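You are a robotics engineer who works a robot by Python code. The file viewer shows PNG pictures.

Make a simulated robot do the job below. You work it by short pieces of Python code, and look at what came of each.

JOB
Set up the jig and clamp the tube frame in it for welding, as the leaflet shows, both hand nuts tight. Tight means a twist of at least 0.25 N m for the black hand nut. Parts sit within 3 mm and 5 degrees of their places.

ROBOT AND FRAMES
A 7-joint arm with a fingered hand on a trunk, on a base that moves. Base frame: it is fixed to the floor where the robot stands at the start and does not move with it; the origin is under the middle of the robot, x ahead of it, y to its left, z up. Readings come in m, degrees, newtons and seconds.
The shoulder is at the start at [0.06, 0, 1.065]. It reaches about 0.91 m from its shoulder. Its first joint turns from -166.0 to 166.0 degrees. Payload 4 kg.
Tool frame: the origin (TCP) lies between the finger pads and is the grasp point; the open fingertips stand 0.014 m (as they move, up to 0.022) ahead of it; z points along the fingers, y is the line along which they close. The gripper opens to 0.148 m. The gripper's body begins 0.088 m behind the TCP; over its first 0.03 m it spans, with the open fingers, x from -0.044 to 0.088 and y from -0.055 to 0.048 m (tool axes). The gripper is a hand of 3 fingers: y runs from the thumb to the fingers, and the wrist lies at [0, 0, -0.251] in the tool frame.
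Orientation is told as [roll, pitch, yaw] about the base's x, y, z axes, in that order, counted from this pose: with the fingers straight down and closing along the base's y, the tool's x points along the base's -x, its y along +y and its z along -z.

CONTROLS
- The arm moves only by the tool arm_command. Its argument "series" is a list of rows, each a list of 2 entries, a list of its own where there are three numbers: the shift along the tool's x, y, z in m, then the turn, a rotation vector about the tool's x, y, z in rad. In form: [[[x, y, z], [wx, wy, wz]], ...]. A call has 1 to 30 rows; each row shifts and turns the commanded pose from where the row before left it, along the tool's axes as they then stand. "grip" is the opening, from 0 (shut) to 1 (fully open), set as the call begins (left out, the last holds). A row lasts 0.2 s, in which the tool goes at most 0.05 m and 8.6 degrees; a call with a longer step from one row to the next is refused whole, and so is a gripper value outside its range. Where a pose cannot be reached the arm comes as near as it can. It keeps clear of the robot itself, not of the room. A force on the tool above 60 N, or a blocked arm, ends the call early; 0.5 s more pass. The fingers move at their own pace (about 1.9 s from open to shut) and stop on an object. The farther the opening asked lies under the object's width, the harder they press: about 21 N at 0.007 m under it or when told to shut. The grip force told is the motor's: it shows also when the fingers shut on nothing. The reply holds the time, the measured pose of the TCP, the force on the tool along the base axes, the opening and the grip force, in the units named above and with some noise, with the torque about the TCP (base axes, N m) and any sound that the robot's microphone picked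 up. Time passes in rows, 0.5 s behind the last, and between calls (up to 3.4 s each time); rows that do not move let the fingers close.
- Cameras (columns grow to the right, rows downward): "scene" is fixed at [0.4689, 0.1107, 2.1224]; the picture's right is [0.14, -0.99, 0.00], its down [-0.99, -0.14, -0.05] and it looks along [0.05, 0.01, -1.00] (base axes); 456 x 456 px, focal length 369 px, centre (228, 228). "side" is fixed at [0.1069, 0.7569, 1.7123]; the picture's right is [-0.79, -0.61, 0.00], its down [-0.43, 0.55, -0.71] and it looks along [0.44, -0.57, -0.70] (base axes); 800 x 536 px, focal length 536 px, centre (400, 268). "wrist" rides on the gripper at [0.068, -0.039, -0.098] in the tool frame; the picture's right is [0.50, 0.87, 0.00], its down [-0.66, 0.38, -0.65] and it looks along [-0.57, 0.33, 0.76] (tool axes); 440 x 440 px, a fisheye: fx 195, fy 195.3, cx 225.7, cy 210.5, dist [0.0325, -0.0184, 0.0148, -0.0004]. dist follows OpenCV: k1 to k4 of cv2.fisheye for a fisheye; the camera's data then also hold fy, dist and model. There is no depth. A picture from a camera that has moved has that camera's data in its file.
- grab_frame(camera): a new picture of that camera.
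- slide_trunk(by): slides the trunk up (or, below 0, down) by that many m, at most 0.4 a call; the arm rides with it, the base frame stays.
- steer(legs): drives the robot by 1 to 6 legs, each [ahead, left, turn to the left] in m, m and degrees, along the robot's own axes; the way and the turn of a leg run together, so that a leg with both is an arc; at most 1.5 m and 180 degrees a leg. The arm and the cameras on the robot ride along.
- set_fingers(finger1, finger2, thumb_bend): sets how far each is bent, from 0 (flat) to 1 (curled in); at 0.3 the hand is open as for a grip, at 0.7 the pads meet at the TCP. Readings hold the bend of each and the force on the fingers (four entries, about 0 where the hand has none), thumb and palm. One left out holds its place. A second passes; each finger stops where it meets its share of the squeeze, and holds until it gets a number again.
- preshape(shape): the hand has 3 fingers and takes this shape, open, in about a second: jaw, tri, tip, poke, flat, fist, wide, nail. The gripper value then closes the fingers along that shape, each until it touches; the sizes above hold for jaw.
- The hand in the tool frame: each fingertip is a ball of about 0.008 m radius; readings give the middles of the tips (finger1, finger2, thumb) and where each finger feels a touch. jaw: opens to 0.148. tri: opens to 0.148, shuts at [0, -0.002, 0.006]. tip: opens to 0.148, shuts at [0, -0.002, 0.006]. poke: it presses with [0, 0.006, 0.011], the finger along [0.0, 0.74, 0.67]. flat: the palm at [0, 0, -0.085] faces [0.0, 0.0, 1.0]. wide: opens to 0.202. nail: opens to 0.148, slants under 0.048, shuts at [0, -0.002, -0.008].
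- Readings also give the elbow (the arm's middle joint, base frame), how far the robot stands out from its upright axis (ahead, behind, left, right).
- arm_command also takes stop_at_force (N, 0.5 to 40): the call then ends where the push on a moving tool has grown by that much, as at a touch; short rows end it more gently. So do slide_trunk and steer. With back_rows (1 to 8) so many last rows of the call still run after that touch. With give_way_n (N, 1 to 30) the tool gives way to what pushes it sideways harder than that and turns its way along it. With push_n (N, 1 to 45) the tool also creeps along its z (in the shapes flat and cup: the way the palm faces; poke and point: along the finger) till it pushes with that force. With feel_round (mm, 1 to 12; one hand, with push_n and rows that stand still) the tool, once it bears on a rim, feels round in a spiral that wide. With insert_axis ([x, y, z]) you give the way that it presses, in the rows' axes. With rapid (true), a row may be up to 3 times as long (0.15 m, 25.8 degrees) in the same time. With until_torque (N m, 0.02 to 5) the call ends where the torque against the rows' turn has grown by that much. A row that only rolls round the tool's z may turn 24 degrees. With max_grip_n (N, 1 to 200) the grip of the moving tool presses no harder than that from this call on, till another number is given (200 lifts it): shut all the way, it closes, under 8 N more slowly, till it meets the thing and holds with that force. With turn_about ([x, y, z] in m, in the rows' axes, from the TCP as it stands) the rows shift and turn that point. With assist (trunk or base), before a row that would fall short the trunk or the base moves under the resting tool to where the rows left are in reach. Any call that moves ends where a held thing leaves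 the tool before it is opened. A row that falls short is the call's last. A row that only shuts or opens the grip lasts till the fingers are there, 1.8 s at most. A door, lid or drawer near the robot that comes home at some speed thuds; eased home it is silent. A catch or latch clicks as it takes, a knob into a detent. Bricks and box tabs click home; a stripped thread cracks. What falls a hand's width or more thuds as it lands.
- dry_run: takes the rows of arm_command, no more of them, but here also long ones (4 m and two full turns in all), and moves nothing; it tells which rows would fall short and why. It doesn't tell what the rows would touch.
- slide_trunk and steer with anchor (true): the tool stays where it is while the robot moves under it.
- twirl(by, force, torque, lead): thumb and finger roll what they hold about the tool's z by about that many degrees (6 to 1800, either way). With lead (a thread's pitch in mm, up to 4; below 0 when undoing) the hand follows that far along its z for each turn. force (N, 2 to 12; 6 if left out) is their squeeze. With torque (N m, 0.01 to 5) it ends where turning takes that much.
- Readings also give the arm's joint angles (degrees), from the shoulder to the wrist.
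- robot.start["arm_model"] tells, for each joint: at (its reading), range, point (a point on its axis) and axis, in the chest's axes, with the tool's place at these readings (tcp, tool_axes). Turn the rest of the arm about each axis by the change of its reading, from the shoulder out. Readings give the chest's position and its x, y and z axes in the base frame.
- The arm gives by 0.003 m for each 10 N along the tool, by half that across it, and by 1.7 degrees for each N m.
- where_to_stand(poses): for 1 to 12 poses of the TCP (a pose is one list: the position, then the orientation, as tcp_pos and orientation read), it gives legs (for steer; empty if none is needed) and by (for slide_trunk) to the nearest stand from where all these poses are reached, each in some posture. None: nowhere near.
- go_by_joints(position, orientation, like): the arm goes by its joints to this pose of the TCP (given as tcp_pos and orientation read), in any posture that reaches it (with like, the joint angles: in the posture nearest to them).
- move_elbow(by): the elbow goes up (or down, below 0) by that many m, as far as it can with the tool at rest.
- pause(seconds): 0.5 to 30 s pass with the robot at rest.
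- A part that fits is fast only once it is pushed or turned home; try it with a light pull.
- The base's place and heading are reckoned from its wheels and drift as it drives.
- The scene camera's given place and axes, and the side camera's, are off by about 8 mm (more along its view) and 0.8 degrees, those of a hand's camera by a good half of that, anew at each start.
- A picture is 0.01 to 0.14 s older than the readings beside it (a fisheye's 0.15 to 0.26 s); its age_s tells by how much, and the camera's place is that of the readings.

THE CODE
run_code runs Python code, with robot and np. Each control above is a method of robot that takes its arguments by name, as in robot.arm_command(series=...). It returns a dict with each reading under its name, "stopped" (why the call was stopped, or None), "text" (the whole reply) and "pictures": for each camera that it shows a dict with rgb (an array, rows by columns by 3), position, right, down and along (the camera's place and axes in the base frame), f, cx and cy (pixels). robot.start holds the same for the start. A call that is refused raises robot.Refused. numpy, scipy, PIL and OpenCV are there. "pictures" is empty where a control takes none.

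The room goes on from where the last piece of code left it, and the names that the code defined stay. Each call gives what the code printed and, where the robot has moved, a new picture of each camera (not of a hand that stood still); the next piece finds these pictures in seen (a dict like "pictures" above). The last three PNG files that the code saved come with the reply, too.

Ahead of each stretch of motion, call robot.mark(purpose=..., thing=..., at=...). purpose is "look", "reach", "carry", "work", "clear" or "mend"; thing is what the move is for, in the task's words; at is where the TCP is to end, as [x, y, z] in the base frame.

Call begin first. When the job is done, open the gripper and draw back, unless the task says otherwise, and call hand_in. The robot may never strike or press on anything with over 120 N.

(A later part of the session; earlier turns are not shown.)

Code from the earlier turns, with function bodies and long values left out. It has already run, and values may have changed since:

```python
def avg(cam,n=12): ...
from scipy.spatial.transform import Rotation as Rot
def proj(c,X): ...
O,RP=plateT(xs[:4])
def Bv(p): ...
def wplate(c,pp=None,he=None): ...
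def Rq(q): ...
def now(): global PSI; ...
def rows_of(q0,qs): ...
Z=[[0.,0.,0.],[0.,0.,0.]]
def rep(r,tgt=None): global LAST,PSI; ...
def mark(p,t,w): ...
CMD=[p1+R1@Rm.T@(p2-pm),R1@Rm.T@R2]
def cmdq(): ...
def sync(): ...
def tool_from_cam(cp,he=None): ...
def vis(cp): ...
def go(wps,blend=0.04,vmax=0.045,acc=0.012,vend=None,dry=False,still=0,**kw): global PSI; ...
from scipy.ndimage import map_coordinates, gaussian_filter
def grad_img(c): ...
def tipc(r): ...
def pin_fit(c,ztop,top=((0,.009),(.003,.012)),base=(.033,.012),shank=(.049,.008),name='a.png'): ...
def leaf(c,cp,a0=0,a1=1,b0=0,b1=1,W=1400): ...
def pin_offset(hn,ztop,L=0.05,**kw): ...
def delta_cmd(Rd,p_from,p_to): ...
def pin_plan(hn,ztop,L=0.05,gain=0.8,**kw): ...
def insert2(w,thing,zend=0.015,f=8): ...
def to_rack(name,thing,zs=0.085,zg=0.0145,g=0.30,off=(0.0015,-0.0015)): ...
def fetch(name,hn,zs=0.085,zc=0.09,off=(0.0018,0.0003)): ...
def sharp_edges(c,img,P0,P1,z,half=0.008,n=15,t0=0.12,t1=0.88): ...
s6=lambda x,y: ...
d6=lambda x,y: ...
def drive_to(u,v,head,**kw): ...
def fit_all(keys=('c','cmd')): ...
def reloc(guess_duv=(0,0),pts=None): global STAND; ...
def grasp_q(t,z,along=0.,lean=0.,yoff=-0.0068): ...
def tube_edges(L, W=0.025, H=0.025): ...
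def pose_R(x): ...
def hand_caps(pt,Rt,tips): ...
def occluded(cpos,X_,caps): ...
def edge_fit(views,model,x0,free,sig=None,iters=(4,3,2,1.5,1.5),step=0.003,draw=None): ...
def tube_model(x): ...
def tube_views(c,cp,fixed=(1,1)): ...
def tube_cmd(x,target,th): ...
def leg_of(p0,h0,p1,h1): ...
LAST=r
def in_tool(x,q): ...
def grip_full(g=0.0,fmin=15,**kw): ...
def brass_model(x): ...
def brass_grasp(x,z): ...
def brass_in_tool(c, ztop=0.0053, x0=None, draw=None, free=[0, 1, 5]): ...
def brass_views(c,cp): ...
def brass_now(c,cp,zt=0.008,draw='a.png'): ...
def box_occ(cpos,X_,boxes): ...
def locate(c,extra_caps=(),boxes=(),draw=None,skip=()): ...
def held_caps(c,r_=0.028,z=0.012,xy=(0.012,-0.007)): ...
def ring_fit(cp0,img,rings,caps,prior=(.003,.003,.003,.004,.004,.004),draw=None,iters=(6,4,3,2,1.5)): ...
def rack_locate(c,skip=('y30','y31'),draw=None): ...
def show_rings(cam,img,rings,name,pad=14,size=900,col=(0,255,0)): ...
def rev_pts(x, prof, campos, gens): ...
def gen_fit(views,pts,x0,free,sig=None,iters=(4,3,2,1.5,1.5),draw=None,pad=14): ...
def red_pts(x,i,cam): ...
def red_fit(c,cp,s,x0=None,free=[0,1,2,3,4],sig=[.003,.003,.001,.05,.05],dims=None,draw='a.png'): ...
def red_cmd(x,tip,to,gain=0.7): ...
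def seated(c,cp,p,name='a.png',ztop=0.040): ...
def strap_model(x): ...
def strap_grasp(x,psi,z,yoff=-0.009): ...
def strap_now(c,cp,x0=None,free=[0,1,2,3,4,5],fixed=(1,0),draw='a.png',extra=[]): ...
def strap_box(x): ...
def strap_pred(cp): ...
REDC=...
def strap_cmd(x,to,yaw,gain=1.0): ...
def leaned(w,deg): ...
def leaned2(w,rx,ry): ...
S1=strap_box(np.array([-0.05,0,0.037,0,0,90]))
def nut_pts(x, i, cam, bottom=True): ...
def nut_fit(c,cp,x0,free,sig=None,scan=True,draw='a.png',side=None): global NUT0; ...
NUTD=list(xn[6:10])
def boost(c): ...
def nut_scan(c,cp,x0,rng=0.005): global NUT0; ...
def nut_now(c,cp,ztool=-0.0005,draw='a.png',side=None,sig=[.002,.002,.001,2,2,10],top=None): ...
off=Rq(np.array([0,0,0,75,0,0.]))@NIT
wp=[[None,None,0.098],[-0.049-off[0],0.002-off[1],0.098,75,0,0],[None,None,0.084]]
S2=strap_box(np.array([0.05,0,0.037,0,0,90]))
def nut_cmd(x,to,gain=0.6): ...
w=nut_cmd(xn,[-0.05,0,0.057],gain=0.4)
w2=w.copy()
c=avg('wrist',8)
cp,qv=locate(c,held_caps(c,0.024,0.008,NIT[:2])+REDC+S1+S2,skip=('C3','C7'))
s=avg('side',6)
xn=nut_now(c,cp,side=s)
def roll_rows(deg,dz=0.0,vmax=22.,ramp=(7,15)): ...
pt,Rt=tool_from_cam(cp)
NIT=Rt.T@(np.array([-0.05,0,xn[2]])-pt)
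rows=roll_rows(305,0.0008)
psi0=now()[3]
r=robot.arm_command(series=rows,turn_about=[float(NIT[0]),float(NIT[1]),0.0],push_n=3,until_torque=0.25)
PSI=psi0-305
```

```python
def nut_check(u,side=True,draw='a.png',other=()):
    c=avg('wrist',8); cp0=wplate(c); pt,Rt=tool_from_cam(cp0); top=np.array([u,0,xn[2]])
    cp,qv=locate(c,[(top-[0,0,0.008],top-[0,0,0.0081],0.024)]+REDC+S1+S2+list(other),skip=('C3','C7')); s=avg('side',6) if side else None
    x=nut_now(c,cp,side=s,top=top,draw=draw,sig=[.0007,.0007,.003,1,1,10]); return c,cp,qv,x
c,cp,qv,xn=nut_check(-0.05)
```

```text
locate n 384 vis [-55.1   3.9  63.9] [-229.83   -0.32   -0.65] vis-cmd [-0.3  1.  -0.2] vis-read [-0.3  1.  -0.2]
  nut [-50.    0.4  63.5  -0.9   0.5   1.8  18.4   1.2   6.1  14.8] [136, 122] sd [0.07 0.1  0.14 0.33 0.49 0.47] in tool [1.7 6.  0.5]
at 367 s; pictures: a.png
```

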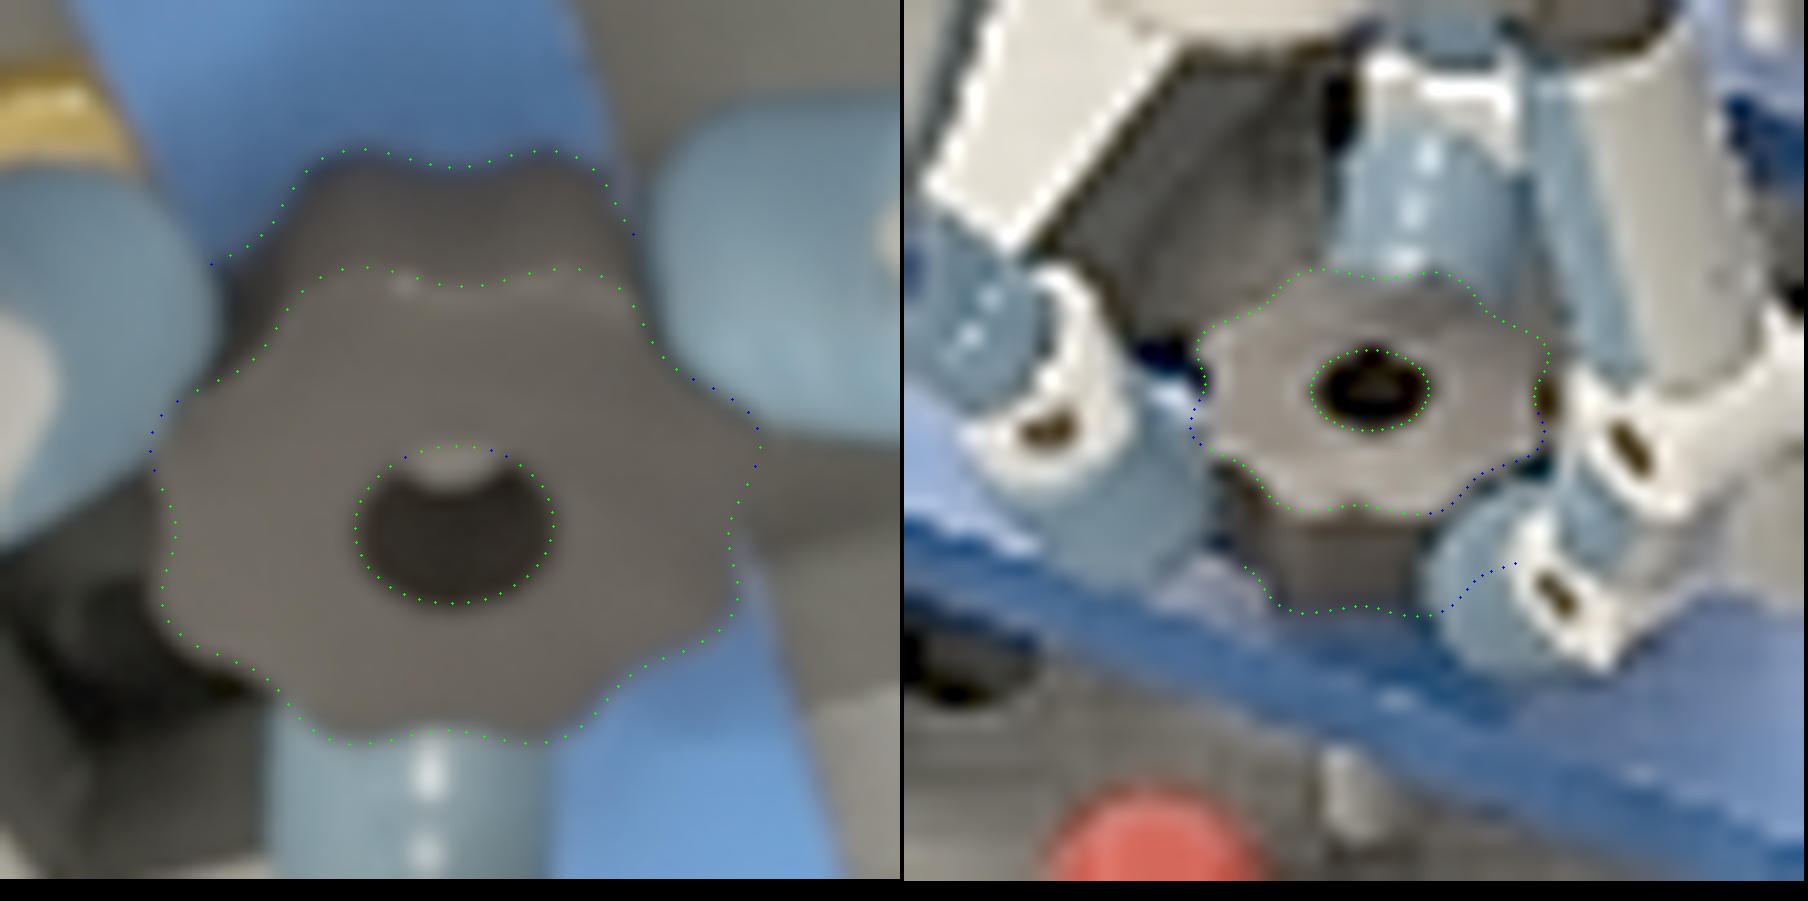

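```python
def wind_back(u,deg,thing,g=0.38):
    global PSI
    q0=cmdq(); w=q0.copy(); w[:3]+=np.array([u,0,xn[2]+0.0003])-qv[:3]; w[4:]-=qv[4:]*0.8
    qs=np.array([q0+(w-q0)*t for t in(0.03,0.3,0.7,1)]); rows=rows_of(q0,qs)+roll_rows(-deg,vmax=23.5,ramp=(9,18))+[Z]
    mark('work',thing,w[:3]); r=robot.arm_command(series=rows,grip=g)
    if r['stopped']: PSI=q0[3]+deg; sync(); rep(r); return r
    R=Rq(w)@Rot.from_euler('z',-deg,degrees=True).as_matrix(); CMD[0],CMD[1]=Bv(w[:3]),RP@R; PSI=q0[3]+deg; rep(r,cmdq()); return r
r=wind_back(-0.05,315,'first black hand nut')
c,cp,qv,xn=nut_check(-0.05)
```

```text
t 372.3 stop: None | q [-50.4  -1.3  62.4] [85.11 -0.   -0.1 ] | err [-0.6 -0.3 -1.6] [ 0.21 -0.    0.18]
   F [ 0.5 -0.3  0.9] T [ 0.    0.   -0.01] w 0.0558 gf 0.1 ff [0.1, 0.1, 0.0, 0.1, 0.0, 0.0] J [61.4, 15.3, 20.1, 134.6, -10.1, 31.4, -163.4] trunk 0.001
    ["joints allow a turn about the tool's z of: [360.0, -60.0]"]
  locate n 193 vis [-49.3  -0.5  63.4] [82.52  0.2   0.04] vis-cmd [ 0.4  0.5 -0.7] vis-read [1.1 0.8 0.9]
  nut [-49.2  -0.1  64.2  -0.6   1.3   1.8  18.4   1.2   6.1  14.8] [148, 62] sd [0.13 0.07 0.21 0.45 0.38 0.38] in tool [ 0.1 -0.4 -0.8]
at 372 s; pictures: scene, wrist, side, a.png
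```

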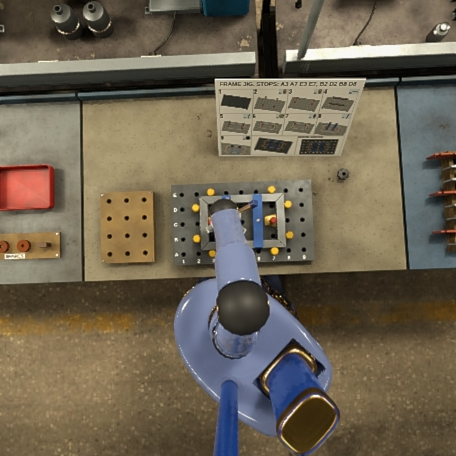

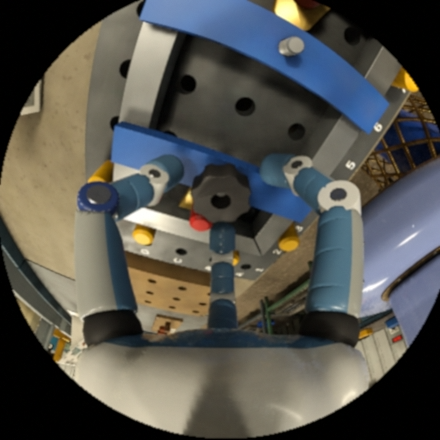

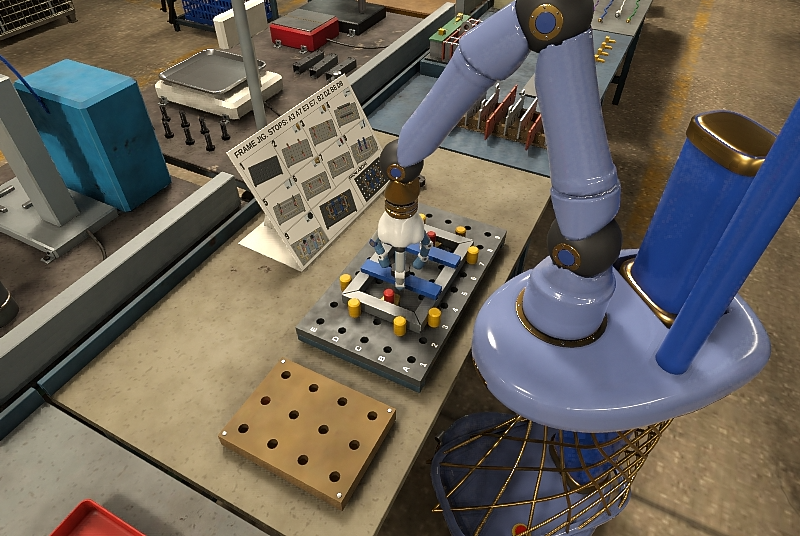

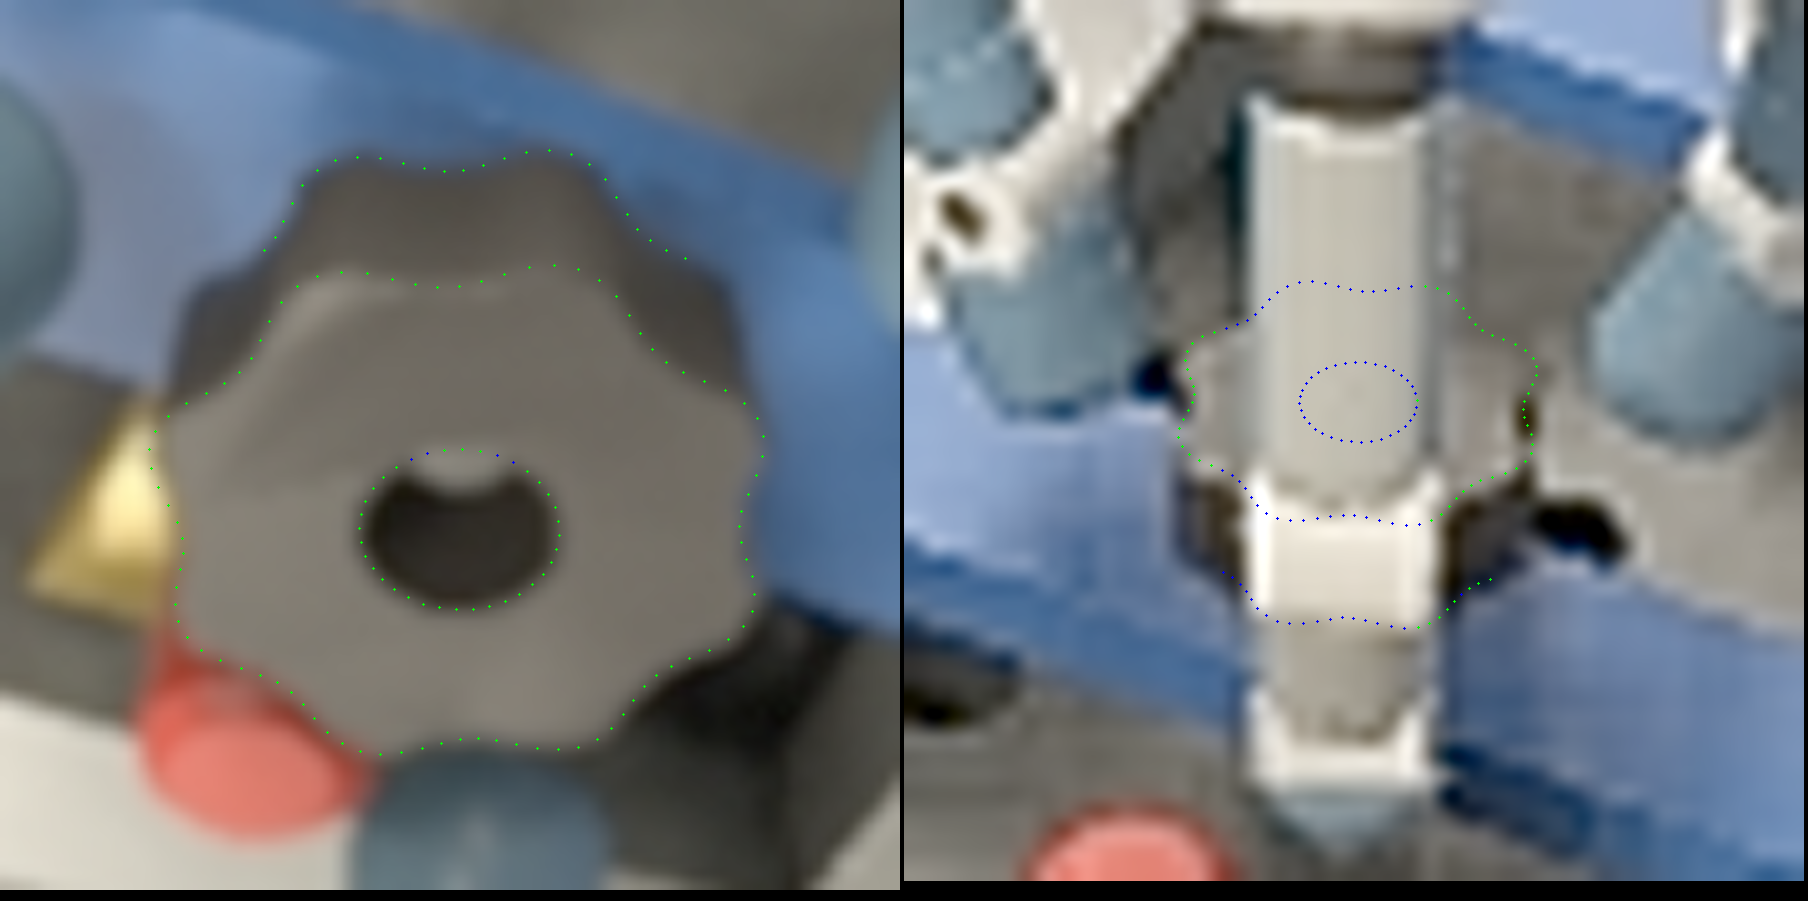

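```python
def turn_nut(u,deg,thing,tq=0.15,lead=0.0017,force=18):
    global PSI
    q0=cmdq(); w=q0.copy(); w[:2]+=(np.array([u,0])-qv[:2])*0.7; w[2]+=np.clip(xn[2]-0.0003-qv[2],-0.002,0.002)*0.7+1e-4
    rows=rows_of(q0,np.array([q0+(w-q0)*t for t in(0.4,0.7,0.9,1)]))+roll_rows(deg,lead*deg/360,vmax=22.)+[Z]
    mark('work',thing,[u,0,w[2]-lead*deg/360]); r=robot.arm_command(series=rows,grip=0.0,max_grip_n=force,until_torque=tq)
    if r['stopped']:
        m=re.search(r'row (\d+)',r['stopped']); k=int(m.group(1)) if m else len(rows); PSI=q0[3]-np.degrees(sum(x[1][2] for x in rows[:k])); sync(); rep(r)
    else:
        R=Rq(w)@Rot.from_euler('z',deg,degrees=True).as_matrix(); CMD[0],CMD[1]=Bv(w[:3]-[0,0,lead*deg/360]),RP@R; PSI=q0[3]-deg; rep(r,cmdq())
    print('   turned',round(q0[3]-now()[3],1),'tips',np.round(np.array(LAST['fingertips'])*1000,1).tolist()); return r
import re
r=turn_nut(-0.05,360,'first black hand nut')
c,cp,qv,xn=nut_check(-0.05)
```

```text
t 378.1 stop: None | q [-49.5   0.6  62.3] [-275.28    0.03   -0.06] | err [ 0.7  1.3 -0.5] [-0.18  0.03  0.23]
   F [5.6 1.7 0.3] T [-0.01 -0.07  0.01] w 0.0339 gf 18.0 ff [17.5, 15.6, 0.0, 0.0, 16.9, 0.0] J [-9.1, 25.8, -58.8, 134.5, 37.4, 37.6, 152.2] trunk 0.001
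    ['touch: [[0.0155, 0.0102, 0.0061], [-0.0158, 0.0092, 0.0058], [-0.0008, -0.0201, 0.0052]]', "joints allow a turn about the tool's z of: [50.0, -360.0]"]
   turned 360.2 tips [[19.3, 11.7, 6.2], [-20.9, 11.6, 6.5], [-0.3, -24.5, 5.4]]
  locate n 195 vis [-48.2   0.6  61.8] [-275.21    0.59    0.08] vis-cmd [ 2.   1.3 -1. ] vis-read [ 1.3  0.  -0.4]
  nut [-49.1  -0.1  62.6  -0.1   1.5   3.6  18.4   1.2   6.1  14.8] [138, 62] sd [0.14 0.09 0.21 0.46 0.38 0.52] in tool [-0.9  0.8 -0.8]
at 378 s; pictures: scene, wrist, side, a.png
```

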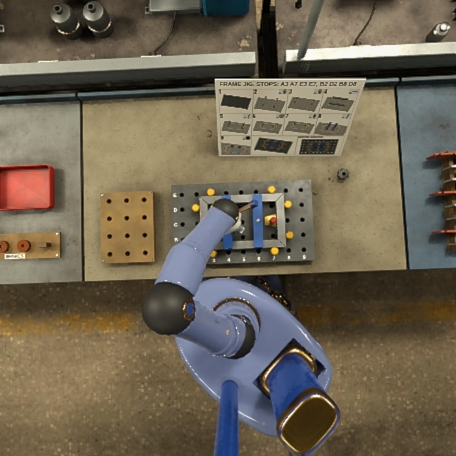

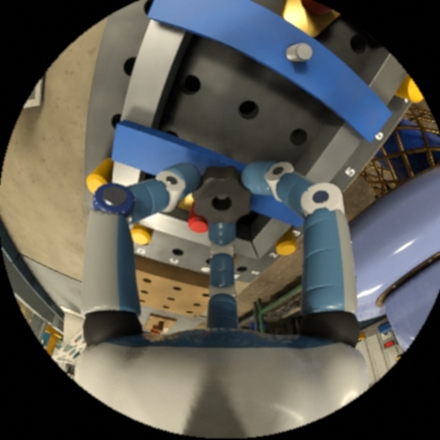

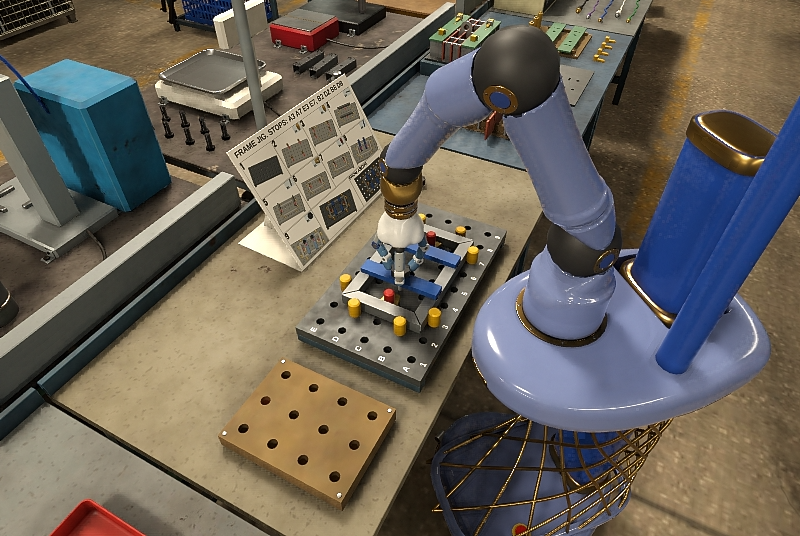

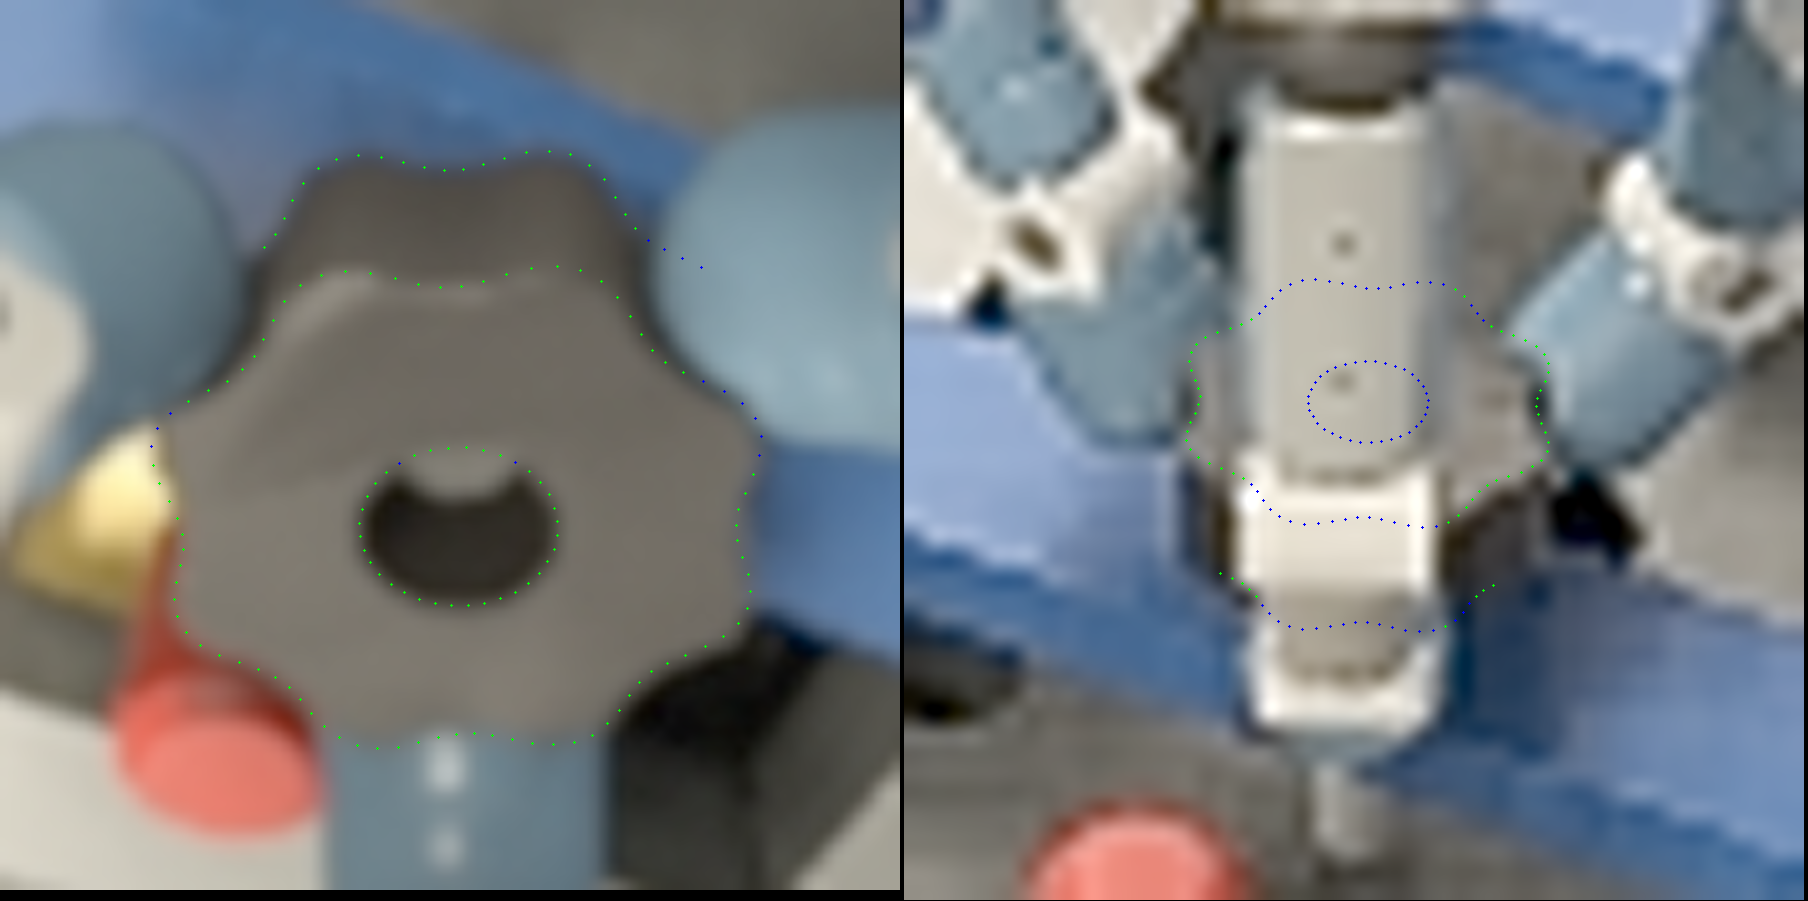

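```python
r=wind_back(-0.05,360,'first black hand nut')
c,cp,qv,xn=nut_check(-0.05,draw=None)
assert not r['stopped']
r=turn_nut(-0.05,360,'first black hand nut',lead=0.0015)
c,cp,qv,xn=nut_check(-0.05)
```

```text
t 384.1 stop: None | q [-52.3  -0.1  62.8] [85.15 -0.31 -0.33] | err [-0.3  1.2 -1.1] [0.26 0.15 0.03]
   F [ 0.6 -1.1  0. ] T [0.02 0.01 0.02] w 0.0573 gf 0.0 ff [0.0, 0.0, 0.1, 0.1, 0.1, 0.1] J [59.9, 15.4, 19.2, 134.4, -10.1, 31.8, -162.8] trunk 0.001
    ["joints allow a turn about the tool's z of: [360.0, -60.0]"]
  locate n 193 vis [-51.8  -1.2  62.7] [83.58 -0.02 -0.26] vis-cmd [ 0.2  0.1 -1.2] vis-read [ 0.5 -1.1 -0.1]
  nut [-49.1  -0.1  62.8  -0.4   1.5   2.5  18.4   1.2   6.1  14.8] [150, 56] sd [0.13 0.07 0.21 0.47 0.39 0.39] in tool [ 2.5 -1.5 -0.1]
t 389.9 stop: None | q [-52.    1.1  61.1] [-275.37   -0.43    0.02] | err [-1.2  1.6 -1.3] [-0.27  0.04  0.37]
   F [-2.   0.9 -0.6] T [-0.04  0.01  0.04] w 0.0352 gf 17.6 ff [17.8, 15.9, 0.0, 0.1, 15.2, 0.0] J [-10.0, 26.9, -59.8, 134.1, 38.7, 38.7, 151.4] trunk 0.001
    ['touch: [[0.0178, 0.0117, 0.0059], [-0.0132, 0.0086, 0.0052], [0.0021, -0.0207, 0.0053]]', "joints allow a turn about the tool's z of: [50.0, -360.0]"]
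   turned 360.3 tips [[21.9, 14.0, 6.1], [-17.7, 11.3, 4.9], [0.6, -24.1, 5.0]]
  locate n 202 vis [-51.3   0.3  61.2] [-272.76   -0.12    0.16] vis-cmd [-0.6  0.7 -1.2] vis-read [ 0.7 -0.9  0.1]
  nut [-49.1  -0.1  61.3  -0.3   1.2   3.8  18.4   1.2   6.1  14.8] [141, 65] sd [0.13 0.08 0.21 0.45 0.42 0.42] in tool [ 2.3  0.3 -0.1]
at 390 s; pictures: scene, wrist, side, a.png
```

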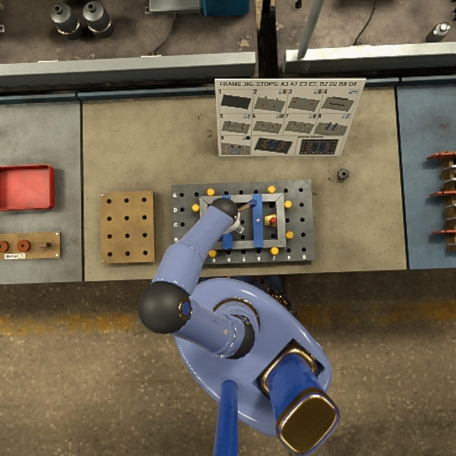

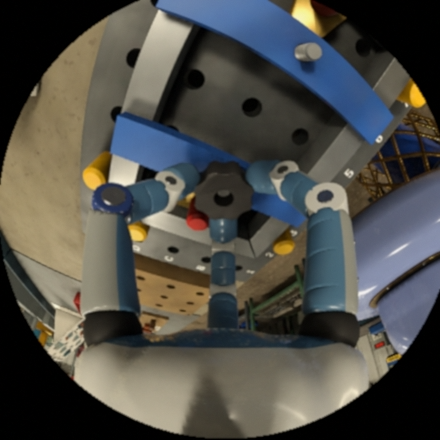

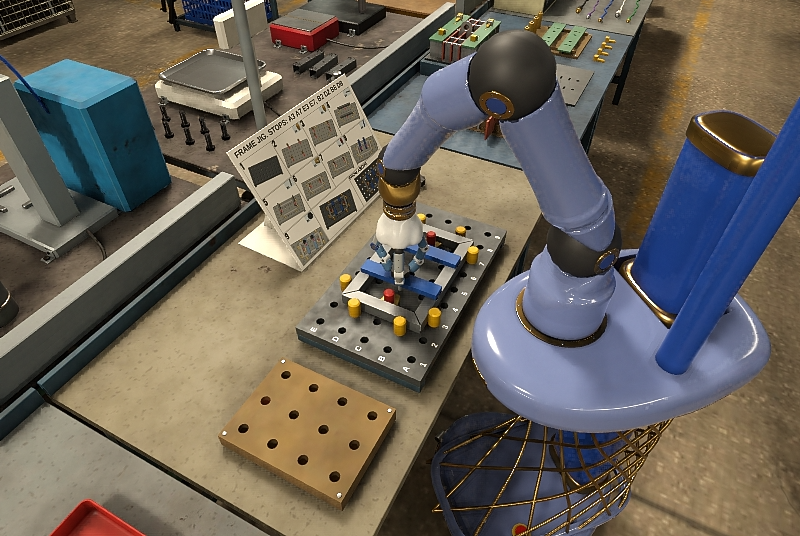

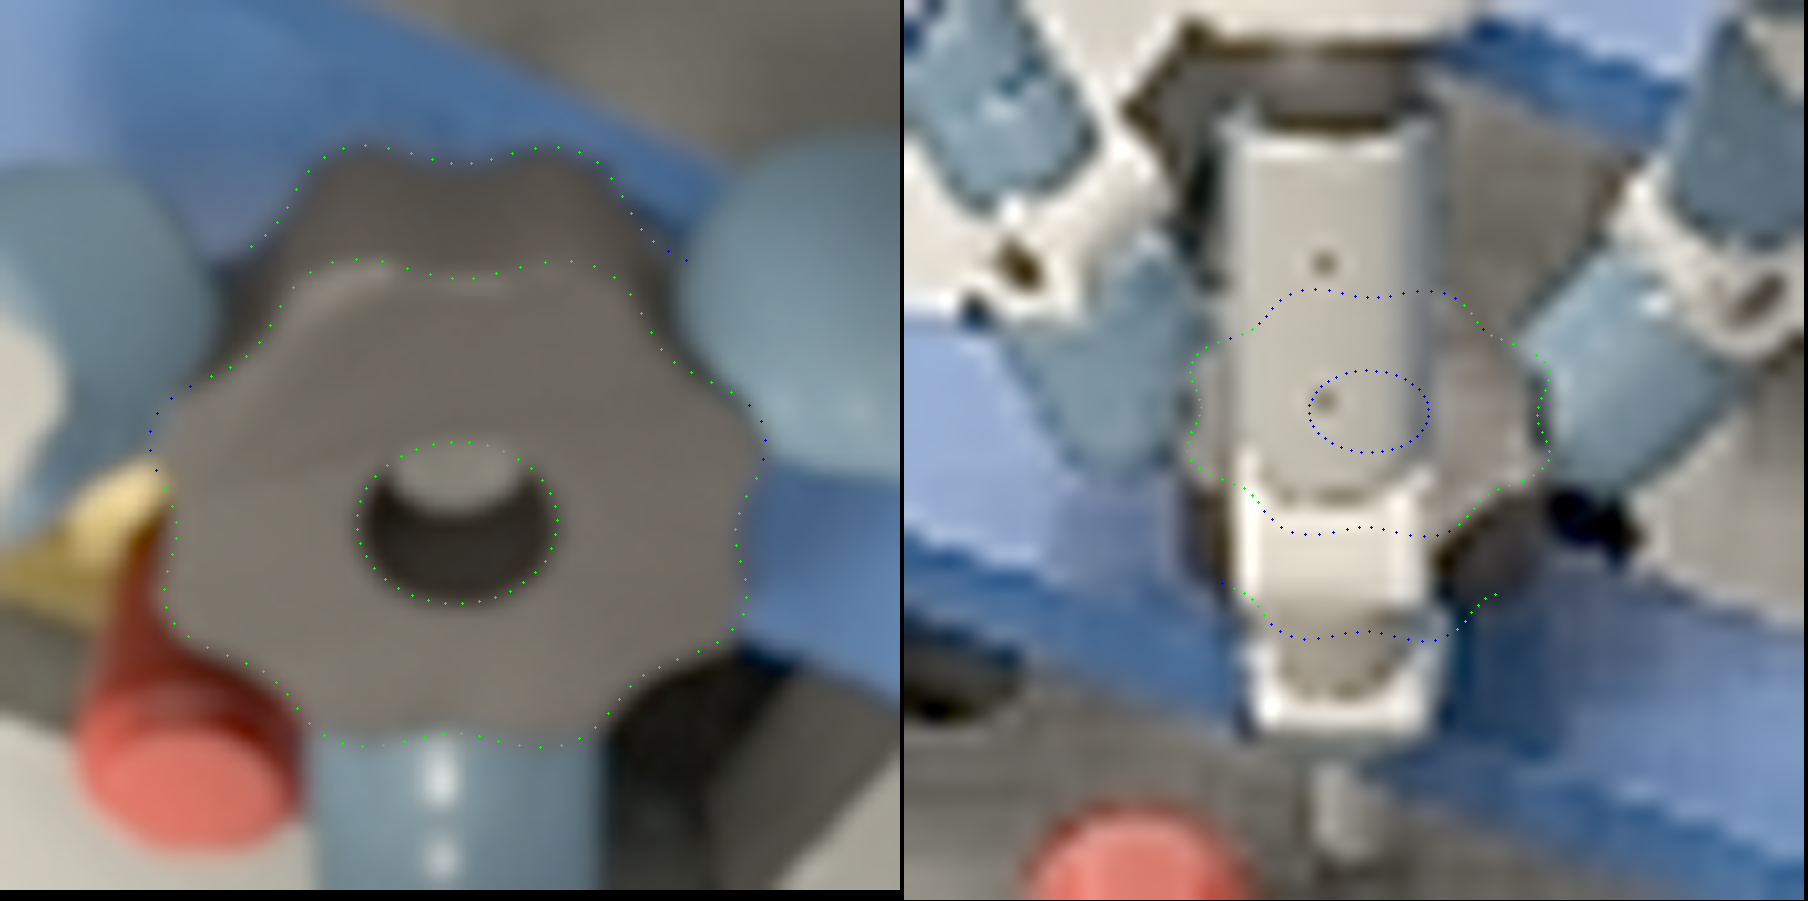

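```python
r=wind_back(-0.0495,360,'first black hand nut')
c,cp,qv,xn=nut_check(-0.05,draw=None)
assert not r['stopped']
r=turn_nut(-0.0492,360,'first black hand nut',lead=0.0015)
c,cp,qv,xn=nut_check(-0.05)
```

```text
t 395.6 stop: None | q [-48.7   0.4  60.6] [85.44 -0.31 -0.5 ] | err [ 0.2  1.1 -2.2] [ 0.54  0.06 -0.02]
   F [-0.3  0.2  0.2] T [-0.02 -0.03  0.02] w 0.055 gf 0.1 ff [0.0, 0.0, 0.0, 0.0, 0.1, 0.0] J [60.2, 15.9, 19.2, 134.3, -10.7, 31.4, -162.8] trunk 0.001
    ["joints allow a turn about the tool's z of: [360.0, -60.0]"]
  locate n 199 vis [-48.5  -0.4  60.4] [84.41 -0.   -0.33] vis-cmd [ 0.4  0.3 -2.3] vis-read [ 0.2 -0.8 -0.2]
  nut [-49.   -0.1  61.4   0.    1.6   1.1  18.4   1.2   6.1  14.8] [152, 58] sd [0.13 0.07 0.21 0.43 0.35 0.39] in tool [-0.5 -0.2 -1. ]
t 401.7 stop: None | q [-47.6   0.8  58.4] [-275.47   -0.17   -0.19] | err [ 1.8  1.2 -3.4] [-0.37  0.2   0.29]
   F [ 1.7 -0.5  0.4] T [0.05 0.   0.02] w 0.0345 gf 17.9 ff [15.8, 17.6, 0.1, 0.0, 14.2, 0.0] J [-8.9, 26.6, -58.8, 134.4, 38.3, 37.6, 151.5] trunk 0.001
    ['touch: [[0.0155, 0.0098, 0.005], [-0.0172, 0.01, 0.0043], [-0.002, -0.0202, 0.0044]]', "joints allow a turn about the tool's z of: [50.0, -360.0]"]
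   turned 360.4 tips [[20.2, 12.1, 4.5], [-21.3, 12.4, 4.9], [-0.3, -23.7, 5.4]]
  locate n 194 vis [-47.8   0.7  59.4] [-275.14    0.1    -0.14] vis-cmd [ 1.6  1.2 -2.5] vis-read [-0.2 -0.   1. ]
  nut [-49.1  -0.1  59.6   0.1   1.8   3.1  18.4   1.2   6.1  14.8] [139, 62] sd [0.14 0.08 0.21 0.53 0.45 0.46] in tool [-1.2  0.9 -0.3]
at 402 s; pictures: scene, wrist, side, a.png
```

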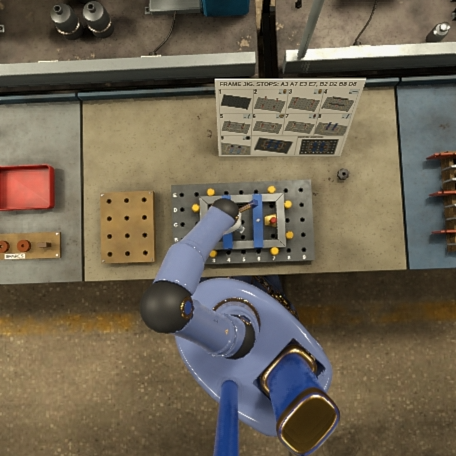

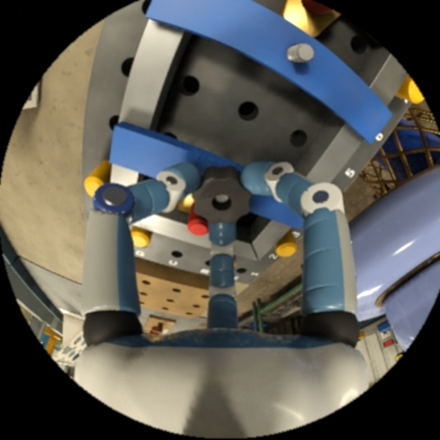

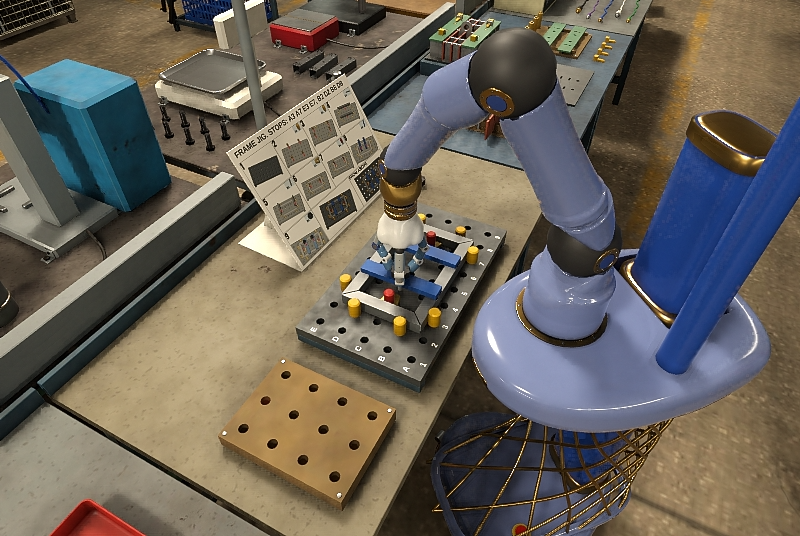

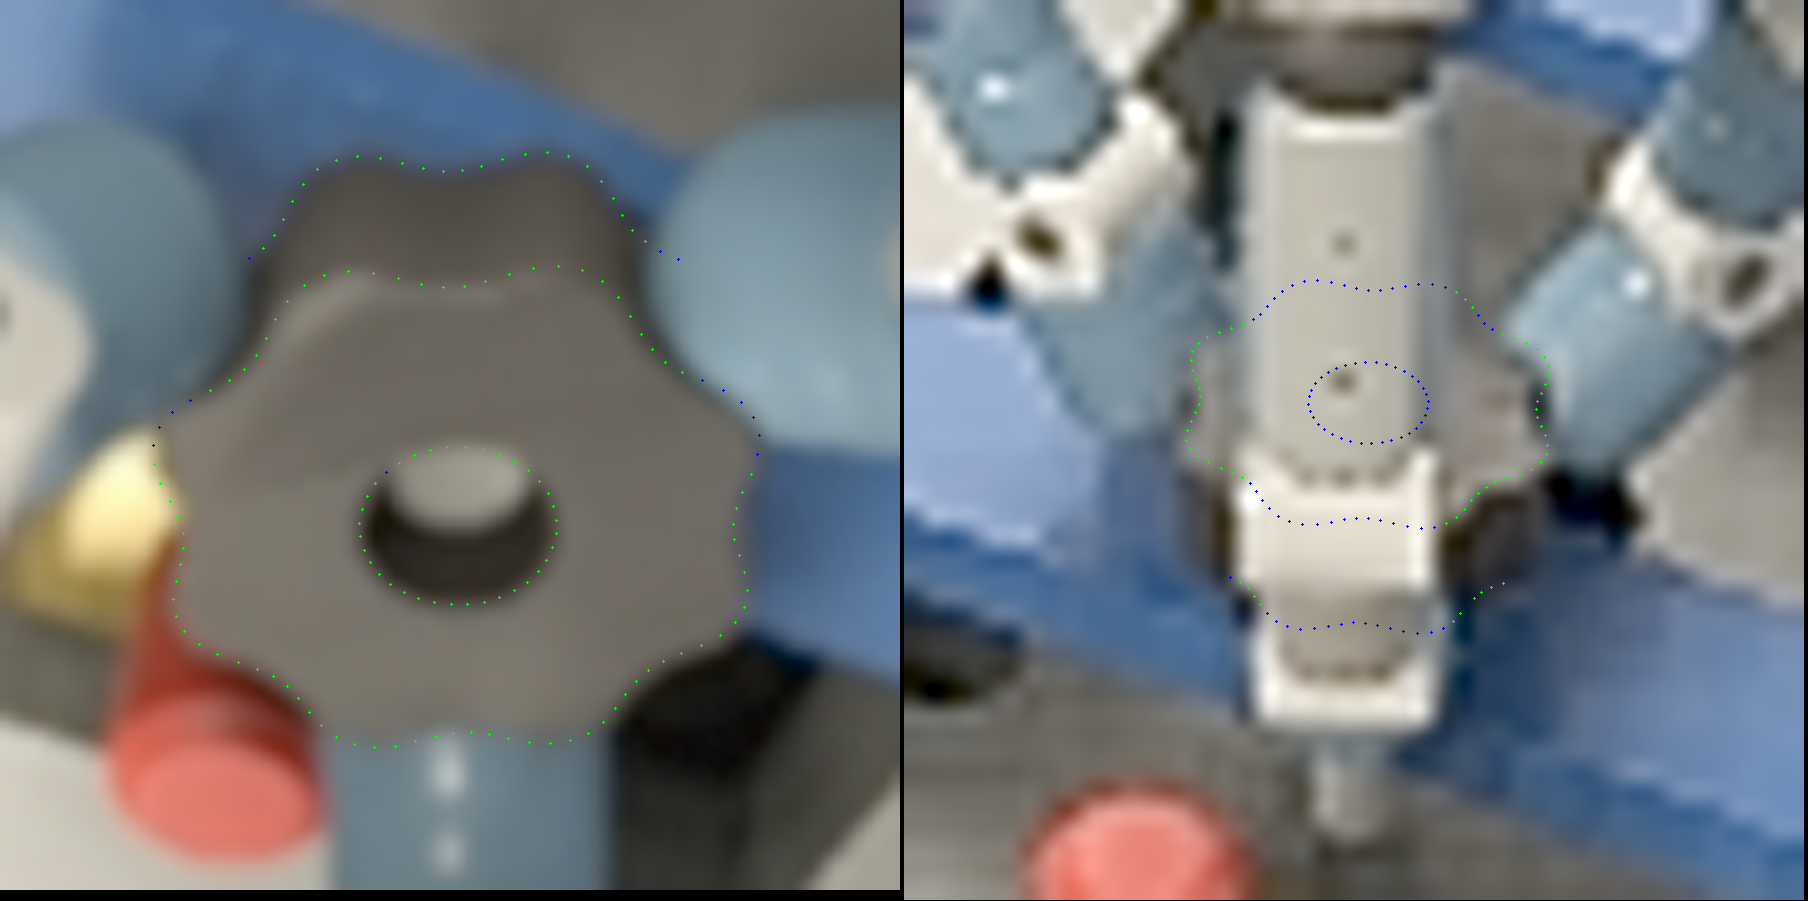

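```python
def turn_nut(u,deg,thing,tq=0.15,lead=0.0015,force=18,vmax=22.,up=-0.0003,ramp=(7,15)):
    global PSI
    q0=cmdq(); w=q0.copy(); w[:2]+=(xn[:2]-qv[:2])*0.7; w[2]+=np.clip(xn[2]+up-qv[2],-0.003,0.002)*0.7+1e-4
    rows=rows_of(q0,np.array([q0+(w-q0)*t for t in(0.4,0.7,0.9,1)]))+roll_rows(deg,lead*deg/360,vmax=vmax,ramp=ramp)+[Z]
    assert len(rows)<=30,len(rows)
    mark('work',thing,[u,0,w[2]-lead*deg/360]); r=robot.arm_command(series=rows,grip=0.0,max_grip_n=force,until_torque=tq)
    if r['stopped']:
        m=re.search(r'row (\d+)',r['stopped']); k=int(m.group(1)) if m else len(rows); PSI=q0[3]-np.degrees(sum(x[1][2] for x in rows[:k])); sync(); rep(r)
    else:
        R=Rq(w)@Rot.from_euler('z',deg,degrees=True).as_matrix(); CMD[0],CMD[1]=Bv(w[:3]-[0,0,lead*deg/360]),RP@R; PSI=q0[3]-deg; rep(r,cmdq())
    print('   turned',round(q0[3]-now()[3],1),'tips',np.round(np.array(LAST['fingertips'])*1000,1).tolist()); return r
xn[2]+=0.0022
r=wind_back(-0.049,315,'first black hand nut')
c,cp,qv,xn=nut_check(-0.05,draw=None)
assert not r['stopped']
r=turn_nut(-0.05,300,'first black hand nut',tq=0.2,force=21,vmax=14,ramp=(6,),up=0.0)
c,cp,qv,xn=nut_check(-0.05)
```

```text
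t 407.0 stop: None | q [-50.4  -0.7  62.9] [40.23 -0.17 -0.25] | err [ 0.2  0.5 -1.7] [0.33 0.28 0.12]
   F [-0.1  0.   0.7] T [-0.   -0.01  0.02] w 0.0579 gf 0.0 ff [0.1, 0.0, 0.0, 0.0, 0.0, 0.0] J [51.3, 15.0, 9.5, 134.3, -5.2, 31.4, -122.8] trunk 0.001
    ["joints allow a turn about the tool's z of: [360.0, -110.0]"]
  locate n 202 vis [-49.9  -1.1  62.4] [38.71 -0.42 -0.28] vis-cmd [ 0.7  0.  -2.2] vis-read [ 0.6 -0.5 -0.5]
  nut [-49.5  -0.   58.9   0.1   1.8   1.9  18.4   1.2   6.1  14.8] [149, 148] sd [0.1  0.07 0.15 0.47 0.54 0.47] in tool [-0.7 -0.9  3.5]
t 411.9 stop: stopped in row 16: the torque grew by the amount asked; the commanded pose is now the measured one | q [-50.9   0.8  60.8] [-99.28  -0.14  -0.35] 
   F [-1.2  1.7  1.5] T [ 0.05 -0.04  0.17] w 0.0355 gf 20.5 ff [18.9, 24.2, 0.0, 0.0, 16.6, 0.0] J [24.4, 16.0, -19.7, 134.3, 9.7, 31.1, 2.6] trunk 0.001
    ['touch: [[0.0158, 0.0085, 0.0054], [-0.0161, 0.0124, 0.0052], [-0.0012, -0.0186, 0.0044]]', "joints allow a turn about the tool's z of: [220.0, -250.0]", 'stopped in row 16: the torque grew by the amount asked; the commanded pose is now the measured one']
   turned 139.2 tips [[21.1, 9.9, 5.1], [-19.2, 14.9, 4.8], [-0.2, -24.7, 4.6]]
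  locate n 258 vis [-52.3  -0.3  60.2] [-100.61   -0.3    -0.33] vis-cmd [-1.4 -1.2 -0.6] vis-read [-1.4 -1.2 -0.6]
  nut [-50.5  -0.2  58.8   0.   -0.3   9.1  18.4   1.2   6.1  14.8] [135, 77] sd [0.18 0.08 0.26 0.49 0.36 0.44] in tool [-1.8  0.4  1.5]
at 412 s; pictures: scene, wrist, side, a.png
```

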